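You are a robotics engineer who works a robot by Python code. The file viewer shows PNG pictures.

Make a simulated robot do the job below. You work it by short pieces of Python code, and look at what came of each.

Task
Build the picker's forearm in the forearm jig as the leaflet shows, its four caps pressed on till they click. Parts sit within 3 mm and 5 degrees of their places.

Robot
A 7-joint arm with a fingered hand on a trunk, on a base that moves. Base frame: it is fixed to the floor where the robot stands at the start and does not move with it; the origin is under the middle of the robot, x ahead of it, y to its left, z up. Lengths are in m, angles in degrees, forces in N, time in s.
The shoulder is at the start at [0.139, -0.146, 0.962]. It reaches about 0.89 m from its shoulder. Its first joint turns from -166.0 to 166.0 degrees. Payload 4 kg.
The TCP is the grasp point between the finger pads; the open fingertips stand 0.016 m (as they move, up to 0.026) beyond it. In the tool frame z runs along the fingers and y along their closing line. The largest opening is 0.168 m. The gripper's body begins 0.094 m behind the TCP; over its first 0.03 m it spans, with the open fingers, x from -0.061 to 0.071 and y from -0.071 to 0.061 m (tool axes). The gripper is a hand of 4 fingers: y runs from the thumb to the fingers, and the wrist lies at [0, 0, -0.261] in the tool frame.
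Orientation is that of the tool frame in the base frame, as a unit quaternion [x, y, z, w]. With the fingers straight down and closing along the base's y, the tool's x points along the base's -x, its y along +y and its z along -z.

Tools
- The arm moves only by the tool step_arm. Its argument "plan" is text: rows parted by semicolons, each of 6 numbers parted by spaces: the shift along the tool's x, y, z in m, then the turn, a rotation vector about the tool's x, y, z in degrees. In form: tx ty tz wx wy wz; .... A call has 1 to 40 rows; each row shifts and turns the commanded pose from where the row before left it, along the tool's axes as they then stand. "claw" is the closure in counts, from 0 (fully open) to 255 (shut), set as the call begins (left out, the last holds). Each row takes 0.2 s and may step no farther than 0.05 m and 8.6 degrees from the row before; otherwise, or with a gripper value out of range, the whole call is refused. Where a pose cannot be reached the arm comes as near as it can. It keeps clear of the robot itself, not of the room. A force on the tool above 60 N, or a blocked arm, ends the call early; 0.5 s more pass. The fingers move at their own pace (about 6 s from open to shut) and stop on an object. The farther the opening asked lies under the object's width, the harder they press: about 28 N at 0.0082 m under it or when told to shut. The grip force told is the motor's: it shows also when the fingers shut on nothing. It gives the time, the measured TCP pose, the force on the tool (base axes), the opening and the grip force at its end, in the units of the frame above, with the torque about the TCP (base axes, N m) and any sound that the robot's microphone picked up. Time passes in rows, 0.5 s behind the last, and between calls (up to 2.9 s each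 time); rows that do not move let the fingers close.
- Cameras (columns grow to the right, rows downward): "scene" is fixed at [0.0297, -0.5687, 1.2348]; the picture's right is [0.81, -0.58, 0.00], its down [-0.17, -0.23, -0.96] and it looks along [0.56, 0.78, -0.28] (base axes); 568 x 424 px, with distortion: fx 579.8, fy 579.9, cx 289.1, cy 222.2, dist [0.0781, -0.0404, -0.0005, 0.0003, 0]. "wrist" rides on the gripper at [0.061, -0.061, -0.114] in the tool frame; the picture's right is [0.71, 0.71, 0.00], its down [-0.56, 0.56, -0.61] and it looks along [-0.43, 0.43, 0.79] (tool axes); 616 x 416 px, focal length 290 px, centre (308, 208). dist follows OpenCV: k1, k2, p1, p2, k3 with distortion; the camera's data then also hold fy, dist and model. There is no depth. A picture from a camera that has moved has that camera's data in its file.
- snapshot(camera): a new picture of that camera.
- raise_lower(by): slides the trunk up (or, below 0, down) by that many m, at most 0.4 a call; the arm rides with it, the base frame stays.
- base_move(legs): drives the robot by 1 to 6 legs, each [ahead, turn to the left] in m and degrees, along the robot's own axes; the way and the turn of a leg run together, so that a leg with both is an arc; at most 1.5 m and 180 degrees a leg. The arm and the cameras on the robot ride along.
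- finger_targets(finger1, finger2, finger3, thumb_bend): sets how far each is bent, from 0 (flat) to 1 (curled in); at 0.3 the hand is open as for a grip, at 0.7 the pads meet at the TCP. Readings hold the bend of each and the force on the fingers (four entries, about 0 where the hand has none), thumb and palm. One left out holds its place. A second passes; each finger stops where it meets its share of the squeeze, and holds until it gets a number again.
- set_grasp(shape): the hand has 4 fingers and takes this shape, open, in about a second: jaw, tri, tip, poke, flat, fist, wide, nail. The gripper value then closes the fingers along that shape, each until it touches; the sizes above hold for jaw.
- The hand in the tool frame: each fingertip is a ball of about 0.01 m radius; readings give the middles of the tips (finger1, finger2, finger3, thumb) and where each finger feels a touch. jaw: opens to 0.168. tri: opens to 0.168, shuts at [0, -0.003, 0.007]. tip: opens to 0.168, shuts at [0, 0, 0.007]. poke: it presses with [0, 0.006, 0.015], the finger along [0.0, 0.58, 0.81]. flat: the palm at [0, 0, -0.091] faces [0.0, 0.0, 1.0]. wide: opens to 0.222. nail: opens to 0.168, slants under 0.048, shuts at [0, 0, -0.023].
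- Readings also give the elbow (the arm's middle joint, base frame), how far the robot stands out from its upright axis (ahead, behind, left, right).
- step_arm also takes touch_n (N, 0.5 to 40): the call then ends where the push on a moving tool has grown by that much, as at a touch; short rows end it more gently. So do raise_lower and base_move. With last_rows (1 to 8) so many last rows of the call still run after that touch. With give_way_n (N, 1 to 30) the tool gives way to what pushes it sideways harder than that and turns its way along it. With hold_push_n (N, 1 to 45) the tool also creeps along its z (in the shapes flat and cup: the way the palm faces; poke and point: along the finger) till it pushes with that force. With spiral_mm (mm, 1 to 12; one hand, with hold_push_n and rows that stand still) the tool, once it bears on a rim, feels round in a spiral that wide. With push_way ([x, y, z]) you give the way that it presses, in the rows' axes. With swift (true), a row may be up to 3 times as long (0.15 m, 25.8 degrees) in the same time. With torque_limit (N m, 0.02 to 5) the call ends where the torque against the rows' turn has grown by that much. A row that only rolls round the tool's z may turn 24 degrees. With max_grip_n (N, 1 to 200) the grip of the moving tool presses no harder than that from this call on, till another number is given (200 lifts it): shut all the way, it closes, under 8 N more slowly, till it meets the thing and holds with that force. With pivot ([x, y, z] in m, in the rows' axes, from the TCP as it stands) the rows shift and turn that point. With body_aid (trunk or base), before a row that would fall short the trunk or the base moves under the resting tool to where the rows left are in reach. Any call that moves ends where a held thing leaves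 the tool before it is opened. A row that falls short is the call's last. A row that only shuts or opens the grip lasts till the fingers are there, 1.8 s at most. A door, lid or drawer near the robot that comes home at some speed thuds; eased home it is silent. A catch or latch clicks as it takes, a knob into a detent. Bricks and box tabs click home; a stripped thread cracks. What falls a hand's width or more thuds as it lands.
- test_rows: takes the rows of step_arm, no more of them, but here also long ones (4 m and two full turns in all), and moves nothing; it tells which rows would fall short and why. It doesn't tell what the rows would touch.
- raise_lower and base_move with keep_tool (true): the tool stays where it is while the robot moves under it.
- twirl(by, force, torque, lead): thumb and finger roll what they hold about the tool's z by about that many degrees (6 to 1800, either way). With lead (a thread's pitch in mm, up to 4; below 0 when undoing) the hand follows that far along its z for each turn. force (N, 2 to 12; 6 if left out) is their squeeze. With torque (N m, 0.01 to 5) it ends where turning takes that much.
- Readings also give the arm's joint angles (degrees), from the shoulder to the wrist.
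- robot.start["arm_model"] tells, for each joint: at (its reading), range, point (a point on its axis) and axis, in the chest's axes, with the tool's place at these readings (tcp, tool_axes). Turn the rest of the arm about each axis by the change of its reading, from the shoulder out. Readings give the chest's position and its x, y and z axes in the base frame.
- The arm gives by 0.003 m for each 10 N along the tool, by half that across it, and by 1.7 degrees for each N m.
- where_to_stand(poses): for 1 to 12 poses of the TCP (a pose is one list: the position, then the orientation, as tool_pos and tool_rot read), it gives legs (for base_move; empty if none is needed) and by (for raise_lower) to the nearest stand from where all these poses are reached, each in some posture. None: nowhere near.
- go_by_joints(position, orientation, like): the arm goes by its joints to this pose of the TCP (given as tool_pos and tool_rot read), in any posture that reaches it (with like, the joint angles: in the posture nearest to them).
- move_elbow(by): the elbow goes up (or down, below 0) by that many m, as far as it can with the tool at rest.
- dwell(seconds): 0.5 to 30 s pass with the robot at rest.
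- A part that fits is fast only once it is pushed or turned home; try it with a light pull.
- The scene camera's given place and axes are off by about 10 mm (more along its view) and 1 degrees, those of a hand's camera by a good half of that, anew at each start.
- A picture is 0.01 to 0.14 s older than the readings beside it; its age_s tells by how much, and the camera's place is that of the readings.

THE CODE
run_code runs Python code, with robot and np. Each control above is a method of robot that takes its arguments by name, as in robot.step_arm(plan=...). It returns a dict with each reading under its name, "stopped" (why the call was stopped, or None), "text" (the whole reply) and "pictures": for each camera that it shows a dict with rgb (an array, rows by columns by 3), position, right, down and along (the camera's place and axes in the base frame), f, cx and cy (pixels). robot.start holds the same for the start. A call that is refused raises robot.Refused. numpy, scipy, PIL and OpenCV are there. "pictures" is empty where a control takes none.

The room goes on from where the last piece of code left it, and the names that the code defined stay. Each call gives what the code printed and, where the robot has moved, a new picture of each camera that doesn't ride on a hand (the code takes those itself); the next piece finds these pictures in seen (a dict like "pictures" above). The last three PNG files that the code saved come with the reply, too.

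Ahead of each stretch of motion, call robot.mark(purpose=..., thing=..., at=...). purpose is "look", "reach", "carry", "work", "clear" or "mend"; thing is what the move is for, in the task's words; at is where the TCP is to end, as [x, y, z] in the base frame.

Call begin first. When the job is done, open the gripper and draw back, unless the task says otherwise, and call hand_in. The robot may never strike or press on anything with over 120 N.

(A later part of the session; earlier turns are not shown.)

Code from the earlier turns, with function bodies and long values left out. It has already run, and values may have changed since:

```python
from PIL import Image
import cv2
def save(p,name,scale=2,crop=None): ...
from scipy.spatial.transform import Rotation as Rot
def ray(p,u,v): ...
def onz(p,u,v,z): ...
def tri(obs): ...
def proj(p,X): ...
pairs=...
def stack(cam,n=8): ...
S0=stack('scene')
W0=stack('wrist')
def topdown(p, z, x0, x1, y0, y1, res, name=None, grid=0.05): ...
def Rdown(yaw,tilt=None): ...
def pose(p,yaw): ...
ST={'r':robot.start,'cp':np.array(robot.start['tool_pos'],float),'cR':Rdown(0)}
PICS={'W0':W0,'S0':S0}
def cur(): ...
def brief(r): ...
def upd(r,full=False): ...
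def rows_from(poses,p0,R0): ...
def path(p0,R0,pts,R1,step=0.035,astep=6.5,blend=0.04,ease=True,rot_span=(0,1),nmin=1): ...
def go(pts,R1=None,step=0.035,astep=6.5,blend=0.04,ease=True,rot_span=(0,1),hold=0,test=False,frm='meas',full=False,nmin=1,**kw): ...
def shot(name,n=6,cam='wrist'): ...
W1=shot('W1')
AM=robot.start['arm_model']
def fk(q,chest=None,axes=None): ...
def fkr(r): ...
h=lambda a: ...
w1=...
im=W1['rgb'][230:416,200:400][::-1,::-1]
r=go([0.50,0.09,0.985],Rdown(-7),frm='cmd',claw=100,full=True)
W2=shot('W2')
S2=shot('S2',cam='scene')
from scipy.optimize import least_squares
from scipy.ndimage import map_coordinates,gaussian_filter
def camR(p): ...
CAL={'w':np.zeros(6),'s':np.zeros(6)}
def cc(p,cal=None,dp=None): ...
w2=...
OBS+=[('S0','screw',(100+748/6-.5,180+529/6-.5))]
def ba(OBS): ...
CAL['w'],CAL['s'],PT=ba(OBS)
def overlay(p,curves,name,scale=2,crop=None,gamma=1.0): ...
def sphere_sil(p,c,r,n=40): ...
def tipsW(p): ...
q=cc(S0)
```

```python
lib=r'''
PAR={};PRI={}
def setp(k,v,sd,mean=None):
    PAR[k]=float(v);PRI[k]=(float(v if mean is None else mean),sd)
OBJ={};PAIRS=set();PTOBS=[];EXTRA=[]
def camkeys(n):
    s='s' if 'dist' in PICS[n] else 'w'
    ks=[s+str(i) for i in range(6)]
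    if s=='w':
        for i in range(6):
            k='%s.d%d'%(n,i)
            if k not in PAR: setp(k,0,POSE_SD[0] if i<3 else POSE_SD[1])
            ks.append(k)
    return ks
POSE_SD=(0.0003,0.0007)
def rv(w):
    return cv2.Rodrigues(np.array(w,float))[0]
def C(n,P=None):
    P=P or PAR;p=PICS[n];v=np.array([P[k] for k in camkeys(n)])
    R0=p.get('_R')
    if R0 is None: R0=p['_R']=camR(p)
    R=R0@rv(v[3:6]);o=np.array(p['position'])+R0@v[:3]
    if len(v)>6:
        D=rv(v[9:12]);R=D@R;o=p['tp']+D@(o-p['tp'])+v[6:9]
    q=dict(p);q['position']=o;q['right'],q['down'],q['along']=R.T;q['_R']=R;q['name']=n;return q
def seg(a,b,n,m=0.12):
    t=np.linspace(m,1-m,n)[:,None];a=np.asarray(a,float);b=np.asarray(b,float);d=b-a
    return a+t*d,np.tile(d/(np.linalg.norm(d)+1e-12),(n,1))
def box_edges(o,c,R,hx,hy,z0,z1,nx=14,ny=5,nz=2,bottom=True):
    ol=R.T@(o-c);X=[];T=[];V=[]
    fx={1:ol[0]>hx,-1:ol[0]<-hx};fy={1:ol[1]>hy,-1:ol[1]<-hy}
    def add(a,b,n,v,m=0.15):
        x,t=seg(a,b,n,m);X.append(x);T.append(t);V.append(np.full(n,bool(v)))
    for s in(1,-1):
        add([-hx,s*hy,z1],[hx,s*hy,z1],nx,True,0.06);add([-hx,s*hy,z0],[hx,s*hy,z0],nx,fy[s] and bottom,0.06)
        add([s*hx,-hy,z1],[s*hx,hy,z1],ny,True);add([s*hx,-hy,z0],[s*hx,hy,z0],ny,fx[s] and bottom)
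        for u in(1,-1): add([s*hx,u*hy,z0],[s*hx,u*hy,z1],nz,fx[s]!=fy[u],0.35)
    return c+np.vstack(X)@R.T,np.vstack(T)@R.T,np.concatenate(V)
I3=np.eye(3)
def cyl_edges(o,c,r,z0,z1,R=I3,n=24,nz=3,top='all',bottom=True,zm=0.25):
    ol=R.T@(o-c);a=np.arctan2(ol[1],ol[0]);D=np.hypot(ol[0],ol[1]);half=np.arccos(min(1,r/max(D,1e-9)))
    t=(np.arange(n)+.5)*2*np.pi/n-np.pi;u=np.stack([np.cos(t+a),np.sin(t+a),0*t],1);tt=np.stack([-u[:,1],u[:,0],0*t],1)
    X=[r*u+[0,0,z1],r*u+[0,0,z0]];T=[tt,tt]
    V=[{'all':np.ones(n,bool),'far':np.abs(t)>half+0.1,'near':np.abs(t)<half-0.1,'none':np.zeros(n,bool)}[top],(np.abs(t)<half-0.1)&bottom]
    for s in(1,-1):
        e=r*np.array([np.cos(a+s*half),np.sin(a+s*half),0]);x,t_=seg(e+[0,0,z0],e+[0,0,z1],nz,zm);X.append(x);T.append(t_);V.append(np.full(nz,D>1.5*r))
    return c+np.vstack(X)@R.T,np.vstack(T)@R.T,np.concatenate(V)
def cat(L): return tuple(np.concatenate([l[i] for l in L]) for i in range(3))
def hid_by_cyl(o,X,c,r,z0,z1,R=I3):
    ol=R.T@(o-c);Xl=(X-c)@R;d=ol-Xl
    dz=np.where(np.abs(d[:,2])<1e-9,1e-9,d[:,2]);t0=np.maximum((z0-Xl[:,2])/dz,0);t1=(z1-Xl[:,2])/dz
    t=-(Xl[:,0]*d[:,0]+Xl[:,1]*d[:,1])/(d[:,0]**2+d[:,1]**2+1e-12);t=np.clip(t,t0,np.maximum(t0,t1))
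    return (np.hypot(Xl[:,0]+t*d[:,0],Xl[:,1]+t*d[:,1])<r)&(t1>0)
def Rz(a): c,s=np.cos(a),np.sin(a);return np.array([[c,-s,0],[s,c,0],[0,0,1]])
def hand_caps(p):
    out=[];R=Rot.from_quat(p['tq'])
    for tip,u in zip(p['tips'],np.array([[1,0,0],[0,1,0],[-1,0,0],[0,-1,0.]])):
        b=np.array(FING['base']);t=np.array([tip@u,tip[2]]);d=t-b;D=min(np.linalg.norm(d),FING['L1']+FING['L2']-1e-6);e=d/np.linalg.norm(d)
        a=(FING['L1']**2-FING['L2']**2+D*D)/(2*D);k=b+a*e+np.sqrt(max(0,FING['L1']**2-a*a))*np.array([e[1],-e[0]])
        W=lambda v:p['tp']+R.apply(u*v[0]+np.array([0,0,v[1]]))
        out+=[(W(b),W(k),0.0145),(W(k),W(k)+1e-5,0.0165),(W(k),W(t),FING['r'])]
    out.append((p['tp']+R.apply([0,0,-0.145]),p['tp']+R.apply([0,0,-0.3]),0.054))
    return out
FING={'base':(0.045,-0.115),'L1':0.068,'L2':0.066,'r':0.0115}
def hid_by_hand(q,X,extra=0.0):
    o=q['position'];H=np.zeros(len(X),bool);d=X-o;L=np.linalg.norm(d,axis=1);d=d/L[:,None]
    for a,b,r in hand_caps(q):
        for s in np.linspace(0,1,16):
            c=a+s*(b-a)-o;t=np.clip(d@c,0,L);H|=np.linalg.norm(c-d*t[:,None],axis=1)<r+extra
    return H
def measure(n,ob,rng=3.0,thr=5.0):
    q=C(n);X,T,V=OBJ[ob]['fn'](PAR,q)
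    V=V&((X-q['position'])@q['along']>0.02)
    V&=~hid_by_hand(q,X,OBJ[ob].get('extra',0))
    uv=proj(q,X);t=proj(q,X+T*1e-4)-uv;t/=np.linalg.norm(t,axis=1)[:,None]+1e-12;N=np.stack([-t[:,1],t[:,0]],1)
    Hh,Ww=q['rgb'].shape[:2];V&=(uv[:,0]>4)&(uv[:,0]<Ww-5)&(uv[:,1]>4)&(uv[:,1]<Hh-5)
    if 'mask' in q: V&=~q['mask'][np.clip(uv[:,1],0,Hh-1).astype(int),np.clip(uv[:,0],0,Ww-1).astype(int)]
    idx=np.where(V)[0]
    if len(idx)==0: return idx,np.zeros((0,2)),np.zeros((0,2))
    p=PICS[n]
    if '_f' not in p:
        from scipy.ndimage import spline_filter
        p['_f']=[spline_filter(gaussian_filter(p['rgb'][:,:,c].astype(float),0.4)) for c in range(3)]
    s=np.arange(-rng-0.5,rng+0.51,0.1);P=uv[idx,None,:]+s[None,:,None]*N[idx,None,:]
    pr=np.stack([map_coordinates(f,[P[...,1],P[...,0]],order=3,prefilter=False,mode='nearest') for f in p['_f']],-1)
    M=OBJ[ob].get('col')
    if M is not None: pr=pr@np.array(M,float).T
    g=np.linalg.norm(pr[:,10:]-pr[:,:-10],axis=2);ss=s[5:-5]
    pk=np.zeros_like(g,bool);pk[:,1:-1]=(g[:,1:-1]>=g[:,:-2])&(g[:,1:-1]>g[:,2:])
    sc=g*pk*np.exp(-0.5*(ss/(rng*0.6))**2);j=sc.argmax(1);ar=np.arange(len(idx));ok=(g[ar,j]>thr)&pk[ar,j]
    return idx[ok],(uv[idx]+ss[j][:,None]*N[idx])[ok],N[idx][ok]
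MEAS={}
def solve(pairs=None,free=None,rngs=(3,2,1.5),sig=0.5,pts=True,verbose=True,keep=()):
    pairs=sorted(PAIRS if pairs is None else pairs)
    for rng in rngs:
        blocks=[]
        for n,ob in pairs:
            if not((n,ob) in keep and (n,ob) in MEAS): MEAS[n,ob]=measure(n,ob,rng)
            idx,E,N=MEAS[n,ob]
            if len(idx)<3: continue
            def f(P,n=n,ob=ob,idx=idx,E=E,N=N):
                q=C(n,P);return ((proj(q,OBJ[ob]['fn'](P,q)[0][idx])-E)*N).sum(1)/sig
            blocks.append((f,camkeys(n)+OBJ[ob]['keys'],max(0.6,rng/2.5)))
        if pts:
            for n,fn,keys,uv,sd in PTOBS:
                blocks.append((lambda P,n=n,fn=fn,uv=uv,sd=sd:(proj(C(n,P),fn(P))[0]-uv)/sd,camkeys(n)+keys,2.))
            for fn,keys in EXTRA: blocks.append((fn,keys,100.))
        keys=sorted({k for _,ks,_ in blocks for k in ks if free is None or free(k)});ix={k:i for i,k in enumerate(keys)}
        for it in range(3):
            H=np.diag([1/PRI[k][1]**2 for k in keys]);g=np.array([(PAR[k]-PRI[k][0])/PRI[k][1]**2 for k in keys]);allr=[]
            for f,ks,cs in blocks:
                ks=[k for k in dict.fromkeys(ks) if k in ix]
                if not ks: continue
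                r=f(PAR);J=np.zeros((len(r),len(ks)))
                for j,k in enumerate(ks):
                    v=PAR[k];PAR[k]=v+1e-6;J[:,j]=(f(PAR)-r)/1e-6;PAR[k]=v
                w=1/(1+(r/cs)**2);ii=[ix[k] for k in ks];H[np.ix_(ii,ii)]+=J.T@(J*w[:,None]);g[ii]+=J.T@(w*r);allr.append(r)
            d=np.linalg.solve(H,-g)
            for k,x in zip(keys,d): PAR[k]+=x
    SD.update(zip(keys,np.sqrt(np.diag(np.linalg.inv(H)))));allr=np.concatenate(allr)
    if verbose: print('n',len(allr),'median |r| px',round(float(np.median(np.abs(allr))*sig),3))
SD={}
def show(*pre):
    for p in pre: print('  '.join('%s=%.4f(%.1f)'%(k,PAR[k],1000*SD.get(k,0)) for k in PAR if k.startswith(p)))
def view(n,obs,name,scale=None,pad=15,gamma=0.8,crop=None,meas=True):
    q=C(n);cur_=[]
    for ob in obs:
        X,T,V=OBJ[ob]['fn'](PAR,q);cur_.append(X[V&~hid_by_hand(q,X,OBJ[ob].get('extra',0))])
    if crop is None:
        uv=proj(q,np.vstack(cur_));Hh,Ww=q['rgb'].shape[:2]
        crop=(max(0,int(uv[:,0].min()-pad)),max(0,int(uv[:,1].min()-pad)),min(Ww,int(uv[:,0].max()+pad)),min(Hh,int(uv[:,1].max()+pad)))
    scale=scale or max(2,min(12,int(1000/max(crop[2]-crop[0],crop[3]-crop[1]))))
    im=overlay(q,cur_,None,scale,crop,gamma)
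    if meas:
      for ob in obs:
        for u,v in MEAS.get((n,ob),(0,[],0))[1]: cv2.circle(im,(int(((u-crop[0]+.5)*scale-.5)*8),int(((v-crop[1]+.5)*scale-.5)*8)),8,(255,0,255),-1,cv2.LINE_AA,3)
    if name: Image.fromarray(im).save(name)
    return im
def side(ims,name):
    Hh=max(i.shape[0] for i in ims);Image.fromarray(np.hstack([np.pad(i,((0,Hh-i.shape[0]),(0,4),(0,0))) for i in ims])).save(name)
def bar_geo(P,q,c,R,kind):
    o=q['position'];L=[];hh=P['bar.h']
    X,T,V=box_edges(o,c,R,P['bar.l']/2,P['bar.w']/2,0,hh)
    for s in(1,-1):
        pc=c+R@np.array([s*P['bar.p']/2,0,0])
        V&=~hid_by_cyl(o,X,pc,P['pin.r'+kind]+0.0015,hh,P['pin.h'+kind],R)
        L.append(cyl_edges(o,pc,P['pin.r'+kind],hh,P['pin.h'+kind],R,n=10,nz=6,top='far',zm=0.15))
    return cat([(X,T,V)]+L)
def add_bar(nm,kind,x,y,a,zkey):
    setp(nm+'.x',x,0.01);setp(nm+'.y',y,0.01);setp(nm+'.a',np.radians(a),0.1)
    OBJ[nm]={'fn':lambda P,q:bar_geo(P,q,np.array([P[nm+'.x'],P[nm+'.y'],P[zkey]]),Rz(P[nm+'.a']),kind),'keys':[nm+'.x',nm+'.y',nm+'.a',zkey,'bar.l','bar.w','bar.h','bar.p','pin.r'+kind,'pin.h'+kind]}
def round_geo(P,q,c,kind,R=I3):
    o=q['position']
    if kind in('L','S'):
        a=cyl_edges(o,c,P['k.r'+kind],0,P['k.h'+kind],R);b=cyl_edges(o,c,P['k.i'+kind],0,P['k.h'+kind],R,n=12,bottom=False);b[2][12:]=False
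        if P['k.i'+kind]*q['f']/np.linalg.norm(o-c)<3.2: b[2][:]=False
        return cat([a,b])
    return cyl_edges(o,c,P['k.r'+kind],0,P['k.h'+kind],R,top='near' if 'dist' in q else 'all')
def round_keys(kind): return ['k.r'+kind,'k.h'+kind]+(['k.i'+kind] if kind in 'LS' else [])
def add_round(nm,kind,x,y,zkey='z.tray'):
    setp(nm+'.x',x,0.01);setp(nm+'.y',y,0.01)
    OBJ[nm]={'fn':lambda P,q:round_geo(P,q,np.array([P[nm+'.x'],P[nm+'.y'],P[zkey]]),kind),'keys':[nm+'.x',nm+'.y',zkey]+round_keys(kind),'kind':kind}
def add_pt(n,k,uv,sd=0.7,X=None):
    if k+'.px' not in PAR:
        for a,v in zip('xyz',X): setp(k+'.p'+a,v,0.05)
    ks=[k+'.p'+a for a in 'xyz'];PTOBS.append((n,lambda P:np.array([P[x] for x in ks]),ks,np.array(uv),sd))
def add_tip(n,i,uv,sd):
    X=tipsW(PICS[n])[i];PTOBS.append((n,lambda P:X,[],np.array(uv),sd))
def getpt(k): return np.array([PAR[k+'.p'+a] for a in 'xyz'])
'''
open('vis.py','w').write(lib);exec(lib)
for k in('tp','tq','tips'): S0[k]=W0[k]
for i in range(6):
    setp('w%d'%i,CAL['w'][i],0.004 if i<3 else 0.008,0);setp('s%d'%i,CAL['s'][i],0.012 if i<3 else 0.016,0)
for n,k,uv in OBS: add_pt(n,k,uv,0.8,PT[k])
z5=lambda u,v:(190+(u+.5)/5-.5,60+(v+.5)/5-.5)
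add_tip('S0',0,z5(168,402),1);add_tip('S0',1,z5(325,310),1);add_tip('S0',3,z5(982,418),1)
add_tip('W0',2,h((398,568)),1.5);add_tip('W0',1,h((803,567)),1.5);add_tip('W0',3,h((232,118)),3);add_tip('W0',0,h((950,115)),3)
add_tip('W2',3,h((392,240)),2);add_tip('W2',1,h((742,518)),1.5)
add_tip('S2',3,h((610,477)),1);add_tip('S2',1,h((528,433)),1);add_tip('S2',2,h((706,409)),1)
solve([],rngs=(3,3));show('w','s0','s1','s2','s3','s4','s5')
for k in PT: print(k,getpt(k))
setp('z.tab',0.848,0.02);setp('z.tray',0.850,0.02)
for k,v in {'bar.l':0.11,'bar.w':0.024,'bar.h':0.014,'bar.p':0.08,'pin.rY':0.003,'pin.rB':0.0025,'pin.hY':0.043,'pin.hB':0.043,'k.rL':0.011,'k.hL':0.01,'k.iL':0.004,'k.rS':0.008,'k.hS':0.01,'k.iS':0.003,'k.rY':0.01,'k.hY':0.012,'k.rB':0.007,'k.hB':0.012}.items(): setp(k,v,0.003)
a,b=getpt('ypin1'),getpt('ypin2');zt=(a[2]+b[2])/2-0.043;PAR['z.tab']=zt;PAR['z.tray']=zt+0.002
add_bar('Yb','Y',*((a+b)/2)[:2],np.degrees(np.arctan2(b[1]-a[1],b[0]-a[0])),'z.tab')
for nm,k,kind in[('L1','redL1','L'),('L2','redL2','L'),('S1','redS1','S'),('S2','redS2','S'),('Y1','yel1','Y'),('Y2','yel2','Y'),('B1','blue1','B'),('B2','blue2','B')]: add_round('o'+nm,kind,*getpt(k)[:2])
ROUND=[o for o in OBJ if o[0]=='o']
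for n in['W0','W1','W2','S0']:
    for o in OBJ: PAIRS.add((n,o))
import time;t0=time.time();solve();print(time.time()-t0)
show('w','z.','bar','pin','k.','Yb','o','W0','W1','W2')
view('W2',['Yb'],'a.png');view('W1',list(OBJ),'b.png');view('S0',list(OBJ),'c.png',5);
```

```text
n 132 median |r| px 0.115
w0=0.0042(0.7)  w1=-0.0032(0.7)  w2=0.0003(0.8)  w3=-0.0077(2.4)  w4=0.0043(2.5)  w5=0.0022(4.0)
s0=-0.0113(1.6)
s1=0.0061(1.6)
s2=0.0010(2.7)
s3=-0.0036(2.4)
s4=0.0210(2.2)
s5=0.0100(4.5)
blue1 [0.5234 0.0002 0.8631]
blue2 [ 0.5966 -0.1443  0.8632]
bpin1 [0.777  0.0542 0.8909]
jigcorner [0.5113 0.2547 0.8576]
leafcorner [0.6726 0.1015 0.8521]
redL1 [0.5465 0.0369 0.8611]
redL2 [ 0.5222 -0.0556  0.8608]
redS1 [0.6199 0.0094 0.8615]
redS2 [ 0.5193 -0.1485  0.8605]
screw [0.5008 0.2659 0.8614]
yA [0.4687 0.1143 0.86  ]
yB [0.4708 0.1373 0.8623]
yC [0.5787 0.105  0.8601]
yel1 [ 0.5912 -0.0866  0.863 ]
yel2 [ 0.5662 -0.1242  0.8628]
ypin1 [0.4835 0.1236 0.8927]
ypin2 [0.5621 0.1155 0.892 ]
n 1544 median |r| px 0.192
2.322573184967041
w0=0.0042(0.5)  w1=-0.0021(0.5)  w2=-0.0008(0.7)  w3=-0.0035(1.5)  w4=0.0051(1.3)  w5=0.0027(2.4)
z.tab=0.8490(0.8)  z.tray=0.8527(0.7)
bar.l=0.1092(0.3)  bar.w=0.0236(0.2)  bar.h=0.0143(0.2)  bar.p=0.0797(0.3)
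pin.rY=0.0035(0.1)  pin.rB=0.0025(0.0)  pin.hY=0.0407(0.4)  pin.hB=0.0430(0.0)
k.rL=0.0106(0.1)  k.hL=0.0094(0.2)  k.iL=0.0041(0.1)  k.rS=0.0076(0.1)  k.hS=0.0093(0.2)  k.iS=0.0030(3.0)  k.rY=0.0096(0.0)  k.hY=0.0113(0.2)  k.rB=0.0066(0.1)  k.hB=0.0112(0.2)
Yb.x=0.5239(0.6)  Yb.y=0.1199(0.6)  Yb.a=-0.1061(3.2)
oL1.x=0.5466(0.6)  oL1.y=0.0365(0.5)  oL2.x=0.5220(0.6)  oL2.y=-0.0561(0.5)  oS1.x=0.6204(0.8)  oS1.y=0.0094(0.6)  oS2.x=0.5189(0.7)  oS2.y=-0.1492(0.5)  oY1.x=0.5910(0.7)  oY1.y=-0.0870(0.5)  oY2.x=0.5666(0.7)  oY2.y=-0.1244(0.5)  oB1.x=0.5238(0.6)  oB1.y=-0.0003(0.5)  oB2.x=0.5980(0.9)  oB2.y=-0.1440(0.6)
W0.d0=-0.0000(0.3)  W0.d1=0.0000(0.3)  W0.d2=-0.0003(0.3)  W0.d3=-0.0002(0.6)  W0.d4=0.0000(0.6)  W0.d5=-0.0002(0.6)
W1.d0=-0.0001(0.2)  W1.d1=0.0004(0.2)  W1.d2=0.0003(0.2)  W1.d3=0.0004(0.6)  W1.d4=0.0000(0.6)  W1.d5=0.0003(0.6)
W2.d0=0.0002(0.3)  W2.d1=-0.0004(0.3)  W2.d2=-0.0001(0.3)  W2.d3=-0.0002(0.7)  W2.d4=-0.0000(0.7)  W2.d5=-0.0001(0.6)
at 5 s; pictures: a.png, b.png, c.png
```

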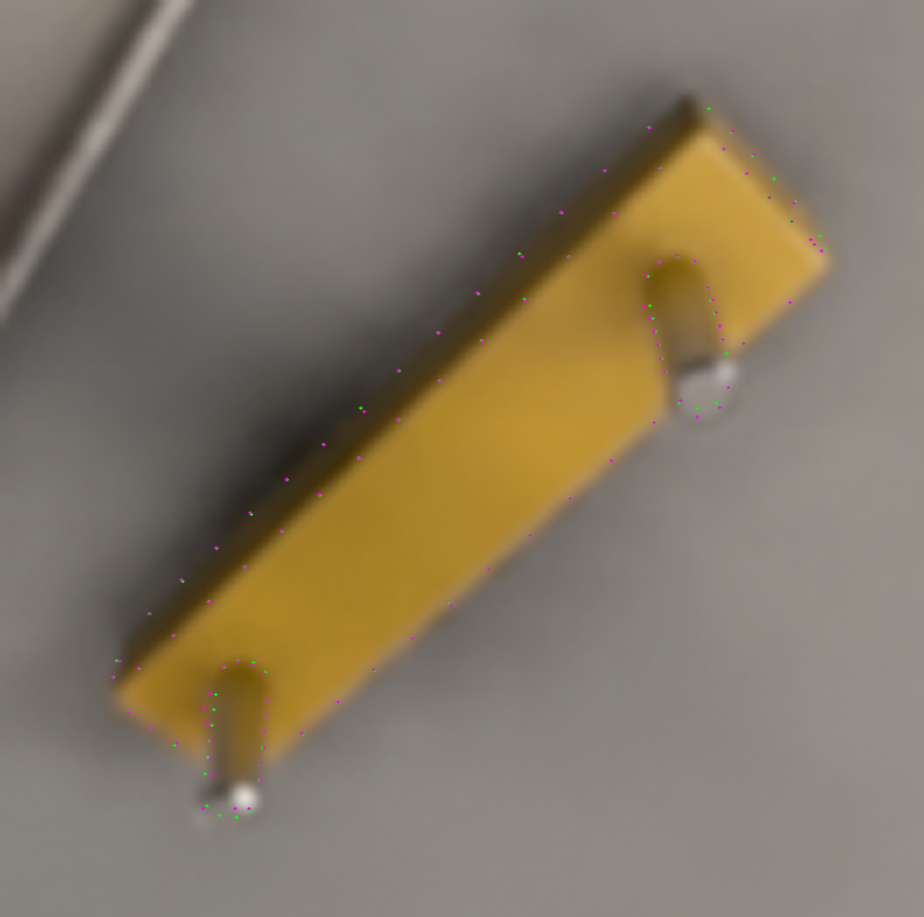

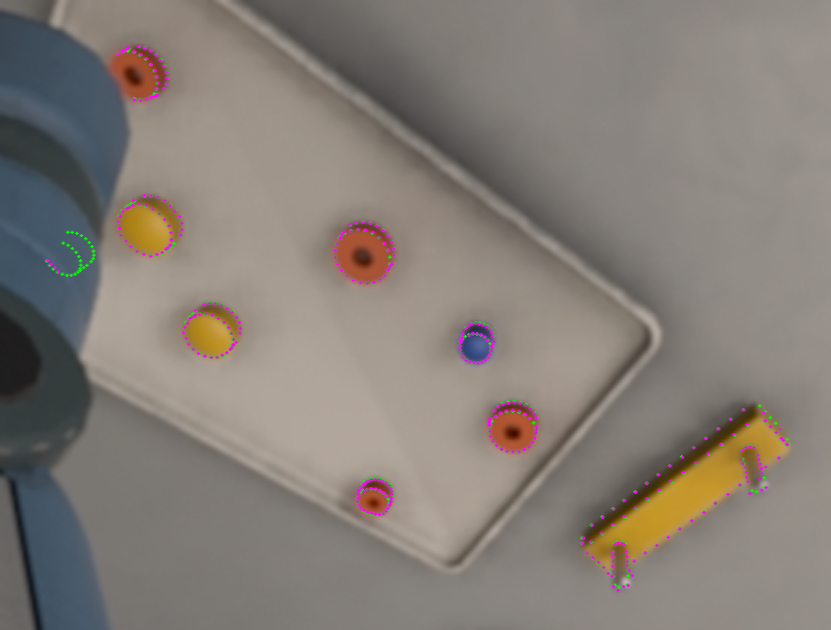

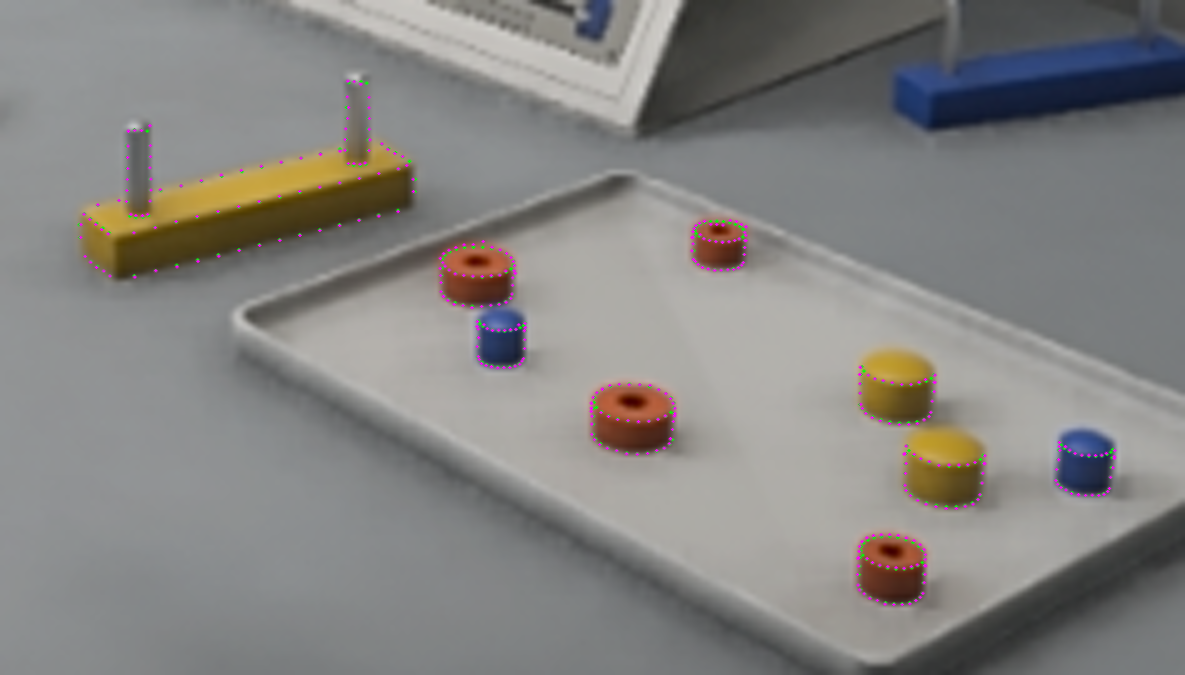

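```python
R0=Rot.from_quat(W0['tq'])
for a,b in[((492,140),(971,277)),((729,137),(181,273))]:
    X,e=tri([(C('S0'),*h(a)),(C('W0'),*h(b))]);print('knuckle',R0.inv().apply(X-W0['tp']),e)
a=onz(C('S0'),*h((851,504)),0.891);b=onz(C('S0'),*h((931,493)),0.891);print(a,b)
add_bar('Bb','B',*((a+b)/2)[:2],np.degrees(np.arctan2(b[1]-a[1],b[0]-a[0])),'z.tab')
for n in['W1','S0']: PAIRS.add((n,'Bb'))
PAIRS-={('W1','oB2'),('W2','oS1'),('W2','oL1')}
solve();show('Bb','pin','w')
print('wall',onz(C('S0'),*h((1135,578)),0.849),onz(C('S0'),*h((1000,537)),0.849),onz(C('W1'),*h((440,618)),0.849),onz(C('W1'),*h((325,573)),0.849))
print('leaflet bottom',onz(C('S0'),*h((723,560)),0.849),onz(C('S0'),*h((439,456)),0.849),'stand',onz(C('S0'),*h((850,511)),0.849))
# top corner: intersect the scene ray with the plane through the wrist camera and the right edge
for n,e1,e2 in[('W1',(527,477),(415,770)),('W0',(570,530),(461,812))]:
    q=C(n);o,d1=ray(q,*h(e1));_,d2=ray(q,*h(e2));nn=np.cross(d1,d2);os_,ds=ray(C('S0'),*h((848,235)));print('top',os_+ds*((o-os_)@nn)/(ds@nn))
print('edge',onz(C('W0'),*h((570,0)),0.849),onz(C('W0'),*h((895,360)),0.849),onz(C('W0'),*h((1225,735)),0.849))
topdown(C('W1'),0.849,0.3,1.0,-0.25,0.45,0.0007,'a.png',0.1)
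topdown(C('S0'),0.87,0.3,1.0,0.1,0.9,0.0007,'b.png',0.1)
topdown(C('W0'),0.3,-0.3,0.5,-0.3,0.6,0.001,'c.png',0.1);
```

```text
knuckle [ 0.0749 -0.0084 -0.0479] [0.0001, 0.0001]
knuckle [ 0.0097 -0.0752 -0.0492] [0.0004, 0.0004]
[0.7791 0.0564 0.891 ] [0.8582 0.0339 0.891 ]
n 1707 median |r| px 0.193
Bb.x=0.8133(1.2)  Bb.y=0.0414(0.9)  Bb.a=-0.2899(4.7)
pin.rY=0.0035(0.1)  pin.rB=0.0021(0.2)  pin.hY=0.0407(0.4)  pin.hB=0.0441(0.4)
w0=0.0044(0.5)  w1=-0.0023(0.5)  w2=-0.0005(0.6)  w3=-0.0040(1.4)  w4=0.0046(1.2)  w5=0.0020(2.1)
wall [ 0.9168 -0.123   0.849 ] [ 0.9103 -0.0043  0.849 ] [0.9033 0.1537 0.849 ] [0.9085 0.0293 0.849 ]
leaflet bottom [0.6743 0.1029 0.849 ] [0.6324 0.5103 0.849 ] stand [0.8565 0.1202 0.849 ]
top [0.8263 0.1196 1.1115]
top [0.8249 0.1184 1.1117]
edge [ 0.3229 -0.214   0.849 ] [0.311  0.1578 0.849 ] [0.2868 1.2271 0.849 ]
at 5 s; pictures: a.png, b.png, c.png
```

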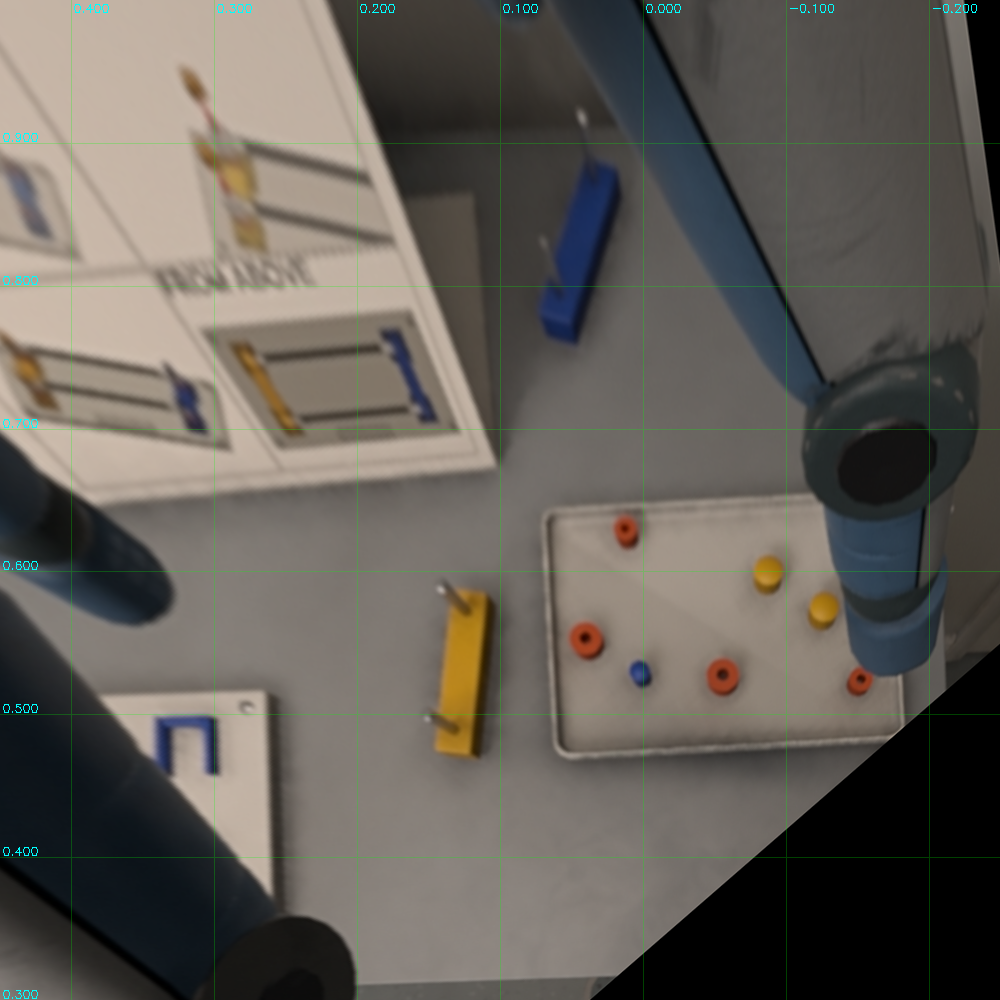

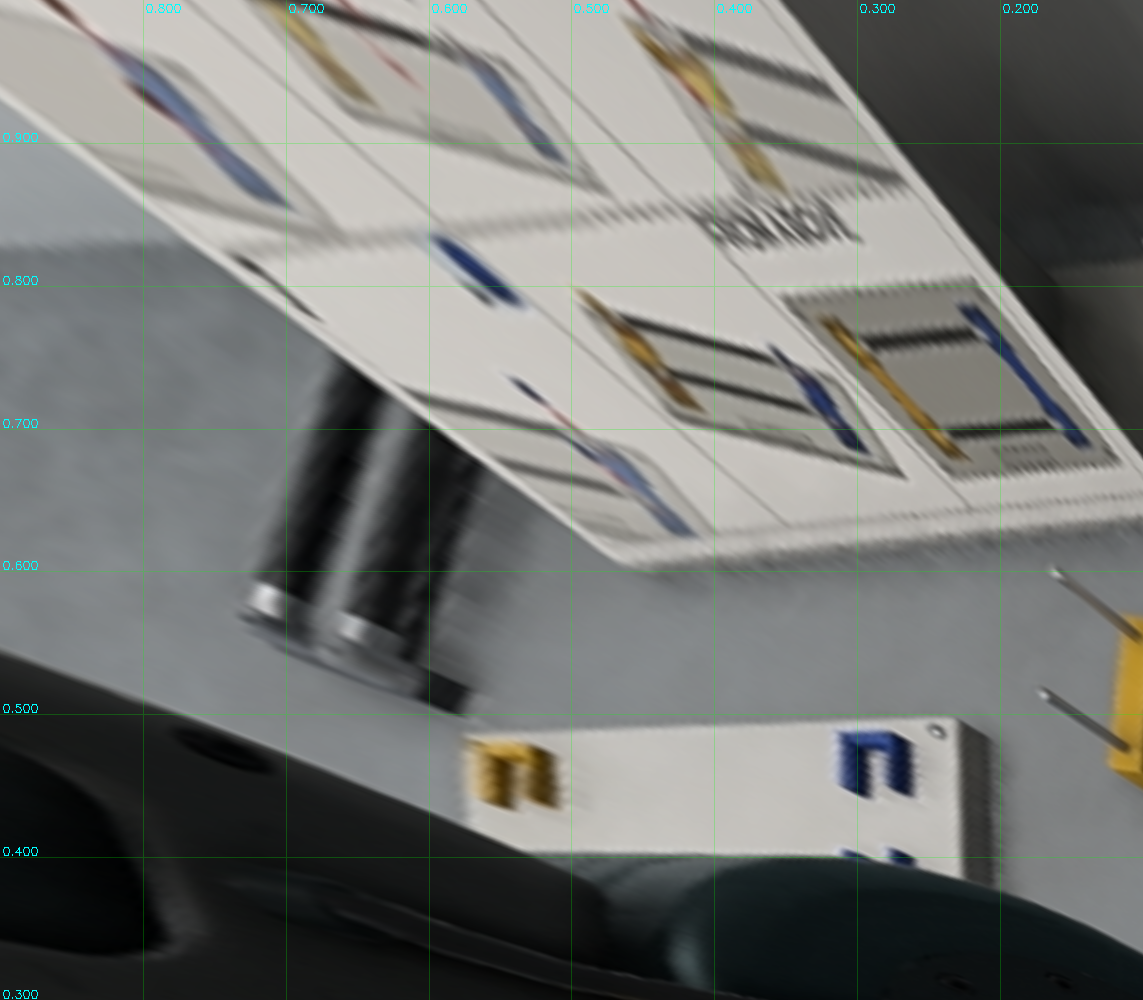

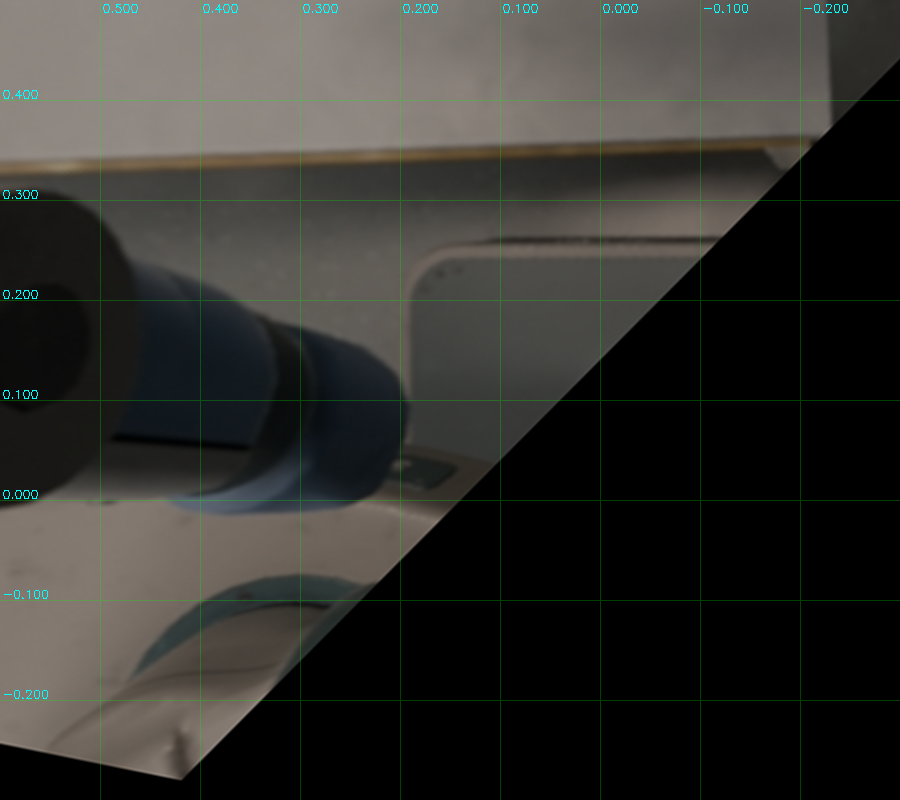

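```python
FING.update({'base':(0.04,-0.112),'L1':0.0725,'L2':0.0585})
robot.mark(purpose='reach',thing='yellow bar',at=[0.524,0.120,0.867])
r=go([0.5243,0.1203,0.905],Rdown(-6.1),frm='cmd',claw=188,step=0.02,full=True)
W3=shot('W3');S3=shot('S3',cam='scene')
for o in ['Yb','oL1','oB1','oS1']: PAIRS.add(('W3',o))
solve();show('w','z.','bar','pin','Yb','W3')
q=C('W3');overlay(q,[sphere_sil(q,c,0.0095) for c in tipsW(W3)]+[sphere_sil(q,a,r_) for a,b,r_ in hand_caps(q)[:-1]],'a.png',gamma=0.7);view('W3',['Yb'],'b.png');
```

```text
t: 6.8
tool_pos: [0.5265, 0.1203, 0.9053]
tool_rot: [0.056, 0.998, -0.002, 0.0]
ft_force: [0.5, 0.4, 0.1]
moment: [0.01, -0.04, -0.01]
finger_gap: 0.0452
grip_force: 0.0
shape: tip
bend: [0.06, 0.6, 0.06, 0.59]
finger forces: [0.0, 0.0, 0.1, 0.0, 0.1, 0.1]
fingertips: [[0.1223, -0.0009, -0.012], [0.0009, 0.0309, 0.0059], [-0.1233, 0.0001, -0.0121], [-0.0003, -0.0317, 0.0072]]
joint angles: [29.6, -62.0, 17.7, 102.7, 0.4, 59.6, -51.6]
elbow: [0.2987, -0.02, 1.2789]
joints allow a turn about the tool's z of: [230.0, -120.0]
trunk travel left (down, up): [-0.526, 0.064]
robot x, y, heading: [0.0016, 0.0023, 0.1]
stands out: [0.662, 0.255, 0.267, 0.267]
chest position: [-0.0005, -0.0003, 1.0416]
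chest axes: [[1.0, 0.0, 0.0], [0.0, 1.0, 0.0], [0.0, 0.0, 1.0]]
n 1797 median |r| px 0.195
w0=0.0040(0.4)  w1=-0.0029(0.5)  w2=-0.0005(0.6)  w3=-0.0063(1.2)  w4=0.0059(1.1)  w5=0.0021(2.1)
z.tab=0.8484(0.7)  z.tray=0.8519(0.6)
bar.l=0.1094(0.3)  bar.w=0.0236(0.2)  bar.h=0.0143(0.2)  bar.p=0.0799(0.2)
pin.rY=0.0035(0.1)  pin.rB=0.0022(0.2)  pin.hY=0.0407(0.4)  pin.hB=0.0441(0.4)
Yb.x=0.5246(0.6)  Yb.y=0.1209(0.5)  Yb.a=-0.1043(3.0)
W3.d0=-0.0003(0.2)  W3.d1=-0.0007(0.2)  W3.d2=-0.0001(0.3)  W3.d3=-0.0001(0.7)  W3.d4=0.0001(0.7)  W3.d5=-0.0001(0.7)
at 7 s; pictures: scene, a.png, b.png
```

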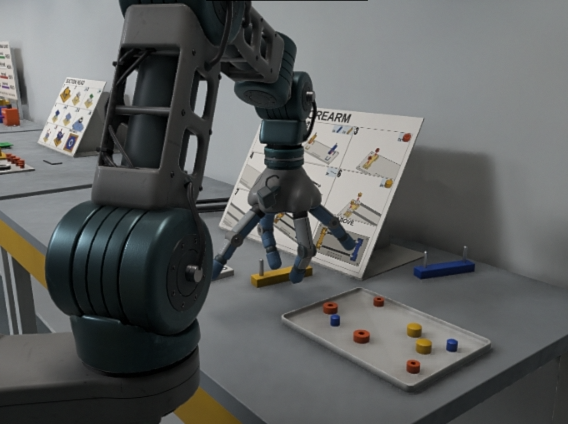

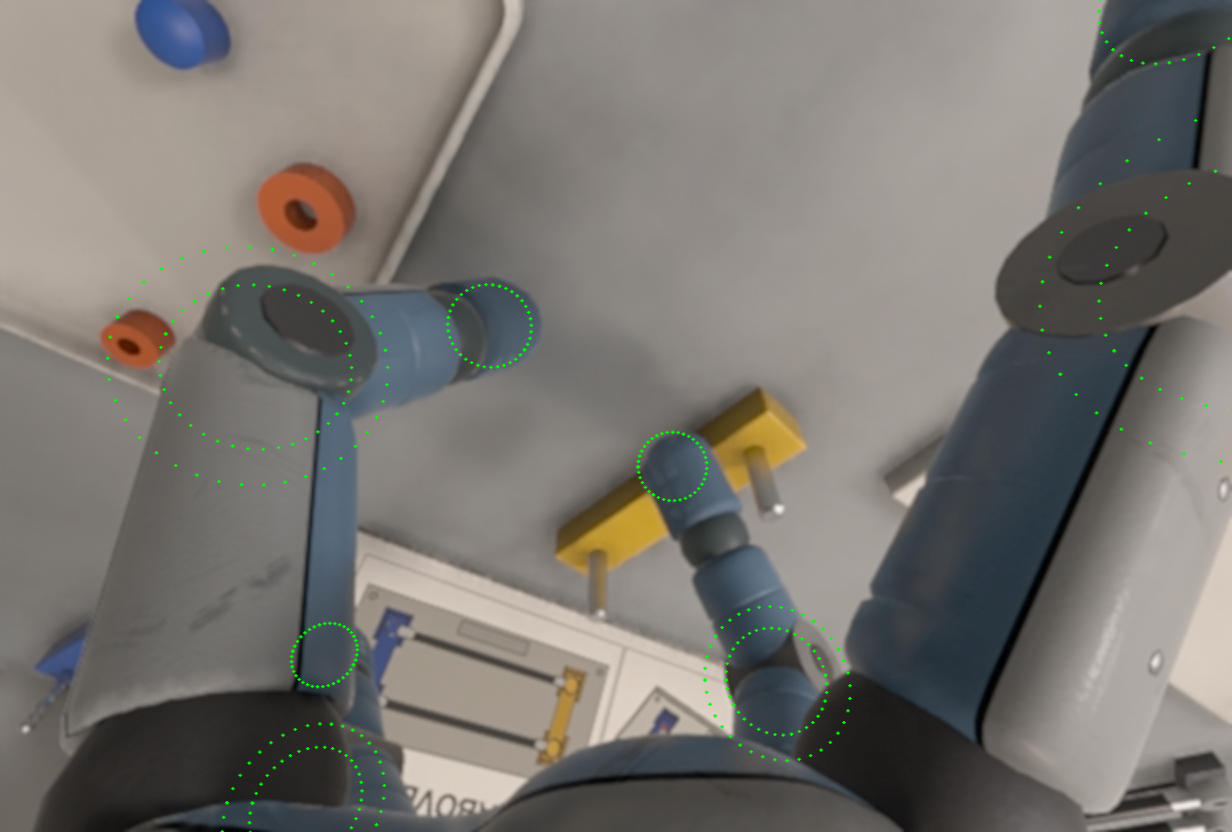

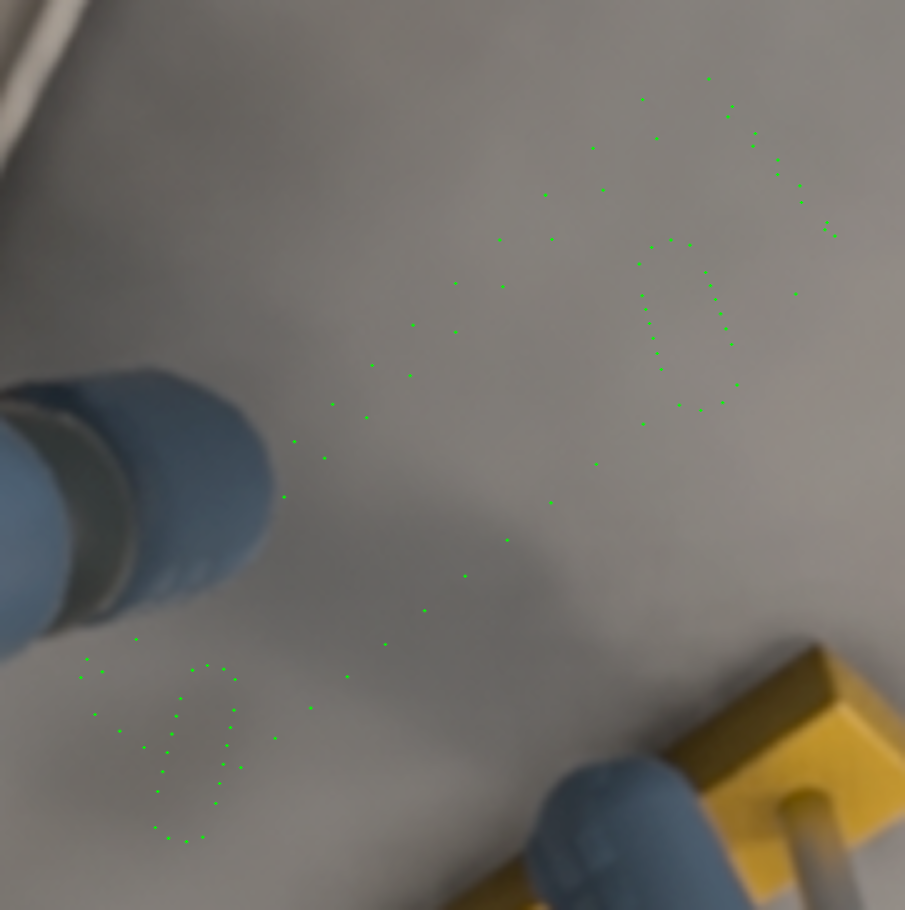

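```python
print({k:v for k,v in W3.items() if k not in('rgb','r','_f')})
print(fkr(r)[0])
cr=(190,200,400,330)
a=view('S2',['Yb'],None,5,crop=cr,meas=False);q=C('S3');b=overlay(q,[sphere_sil(q,c,0.0095) for c in tipsW(S3)]+[OBJ['Yb']['fn'](PAR,q)[0]],None,5,cr,0.8)
Image.fromarray(np.vstack([a,b])).save('a.png')
view('W3',['oL1','oB1','oS1'],'b.png')
q=C('W3')
for uv in[(769,401),(805,446),(557,553)]: print(onz(q,*h(uv),0.863))
```

```text
{'position': array([0.4577, 0.0687, 1.0189]), 'right': array([-0.6254,  0.7803, -0.0022]), 'down': array([0.6154, 0.495 , 0.6135]), 'along': array([ 0.4797,  0.3823, -0.7898]), 'f': 289.5, 'cx': 308.0, 'cy': 208.0, 'age_s': 0.04, 'tp': array([0.5265, 0.1203, 0.9053]), 'tq': array([ 0.056,  0.998, -0.002,  0.   ]), 'tips': array([[ 0.1223, -0.0009, -0.012 ],
       [ 0.0009,  0.0309,  0.0059],
       [-0.1233,  0.0001, -0.0121],
       [-0.0003, -0.0317,  0.0072]]), 'cp': array([0.5243, 0.1203, 0.905 ]), 'cq': array([0.0532, 0.9986, 0.    , 0.    ]), '_R': array([[-0.6254,  0.6154,  0.4797],
       [ 0.7803,  0.495 ,  0.3823],
       [-0.0022,  0.6134, -0.7898]])}
[0.5248 0.1197 0.9058]
[0.5104 0.1816 0.863 ]
[0.5159 0.2066 0.863 ]
[0.6191 0.1721 0.863 ]
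at 7 s; pictures: a.png, b.png
```

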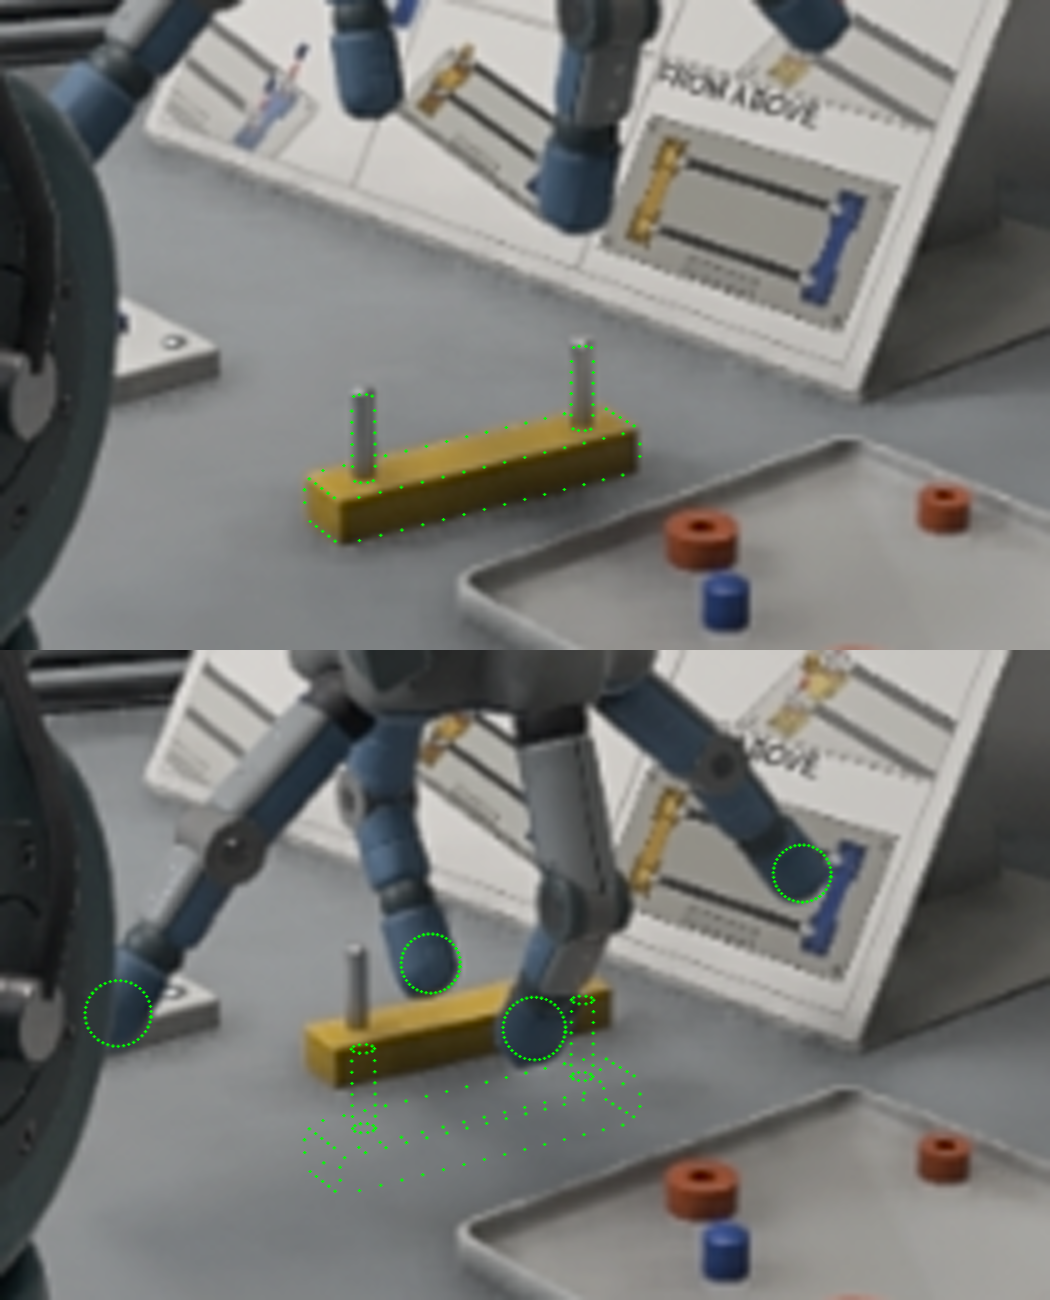

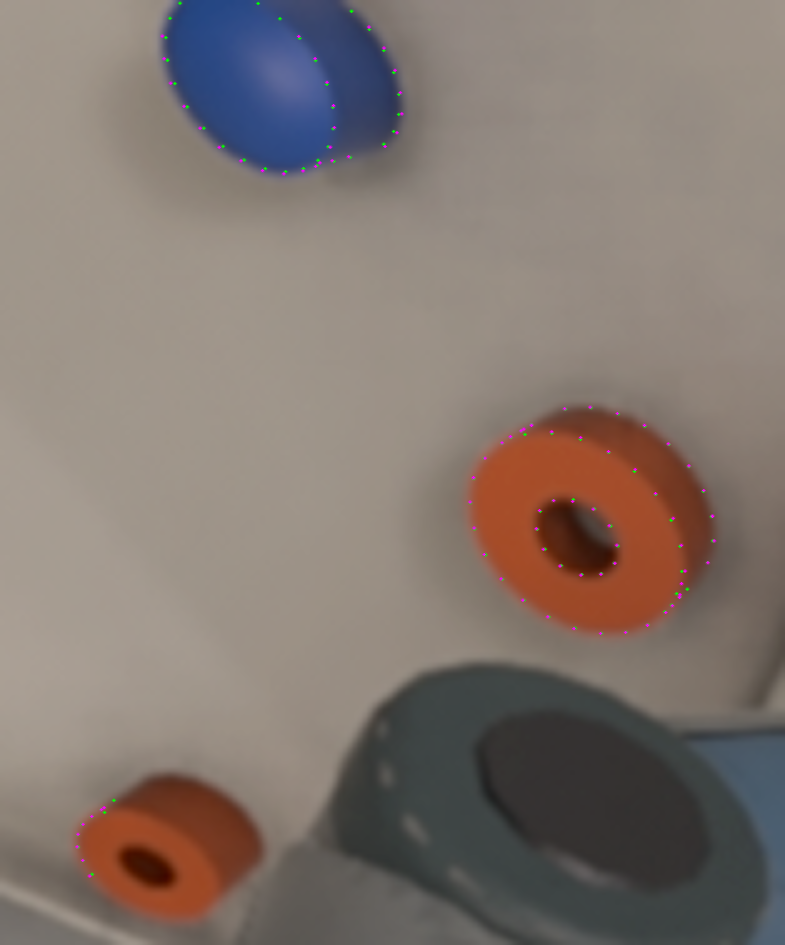

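```python
PAIRS-={('W3','Yb'),('W3','oS1')}
add_bar('Yb2','Y',0.5675,0.189,-5,'z.tab')
PAIRS|={('W3','Yb2'),('S3','Yb2')}
solve([('W3','Yb2'),('S3','Yb2')],free=lambda k:k.startswith('Yb2'),pts=False);solve(rngs=(2,1.5));show('Yb2','z.')
W3b=shot('W3b');print('change',np.abs(W3b['rgb'].astype(int)-W3['rgb']).max())
x,y,a=PAR['Yb2.x'],PAR['Yb2.y'],np.degrees(PAR['Yb2.a']);print(x,y,a)
assert abs(x-0.5675)<0.004 and abs(y-0.189)<0.004
robot.mark(purpose='reach',thing='yellow bar',at=[x,y,0.867])
upd(robot.finger_targets(finger3=0.38),True)
r=go([[0.545,0.155,0.915],[x,y,0.90]],Rdown(a),frm='cmd',step=0.02,max_grip_n=20,full=True)
W4=shot('W4');S4=shot('S4',cam='scene')
view('W4',['Yb2'],'a.png',2,crop=(0,0,616,416));
```

```text
n 144 median |r| px 0.207
n 1931 median |r| px 0.196
Yb2.x=0.5689(0.6)  Yb2.y=0.1898(0.6)  Yb2.a=-0.1090(3.6)
z.tab=0.8482(0.7)  z.tray=0.8518(0.6)
change 10
0.5688767276366538 0.18984565523692548 -6.247680097289077
t: 8.1
tool_pos: [0.5265, 0.1202, 0.9054]
tool_rot: [0.056, 0.998, -0.001, 0.001]
ft_force: [-0.2, 0.3, -0.3]
mean force: [-0.35, -0.08, -0.01]
moment: [-0.04, -0.02, -0.01]
finger_gap: 0.1139
grip_force: 0.0
shape: fingers
bend: [0.05, 0.6, 0.28, 0.59]
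finger forces: [0.0, 0.0, 0.1, 0.1, 0.1, 0.1]
fingertips: [[0.1238, 0.0003, -0.0117], [0.0009, 0.0309, 0.0059], [-0.0967, -0.0001, 0.0046], [-0.0003, -0.0317, 0.0072]]
joint angles: [29.6, -62.1, 17.7, 102.7, 0.4, 59.6, -51.6]
elbow: [0.3022, -0.0207, 1.2797]
trunk travel left (down, up): [-0.526, 0.064]
robot x, y, heading: [0.0016, 0.0023, 0.1]
stands out: [0.634, 0.255, 0.267, 0.267]
chest position: [-0.0005, -0.0002, 1.0416]
chest axes: [[1.0, 0.0, 0.0], [0.0, 1.0, -0.0001], [0.0, 0.0001, 1.0]]
t: 10.0
tool_pos: [0.5706, 0.1896, 0.9004]
tool_rot: [0.056, 0.998, -0.003, 0.001]
ft_force: [-0.9, -0.5, -0.1]
moment: [0.01, -0.03, -0.02]
finger_gap: 0.1139
grip_force: 0.0
shape: fingers
bend: [0.05, 0.6, 0.38, 0.59]
finger forces: [0.0, 0.0, 0.0, 0.1, 0.1, 0.0]
fingertips: [[0.1238, 0.0003, -0.0117], [0.0009, 0.0309, 0.0059], [-0.0771, -0.0001, 0.006], [-0.0003, -0.0317, 0.0072]]
joint angles: [22.2, -57.7, 30.1, 85.3, 0.5, 64.7, -48.5]
elbow: [0.3469, 0.0327, 1.2499]
joints allow a turn about the tool's z of: [230.0, -120.0]
trunk travel left (down, up): [-0.526, 0.064]
robot x, y, heading: [0.0016, 0.0023, 0.1]
stands out: [0.667, 0.255, 0.269, 0.267]
chest position: [-0.0001, 0.001, 1.0424]
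chest axes: [[1.0, 0.0, -0.0001], [0.0, 1.0, -0.0002], [0.0001, 0.0002, 1.0]]
at 10 s; pictures: scene, a.png
```

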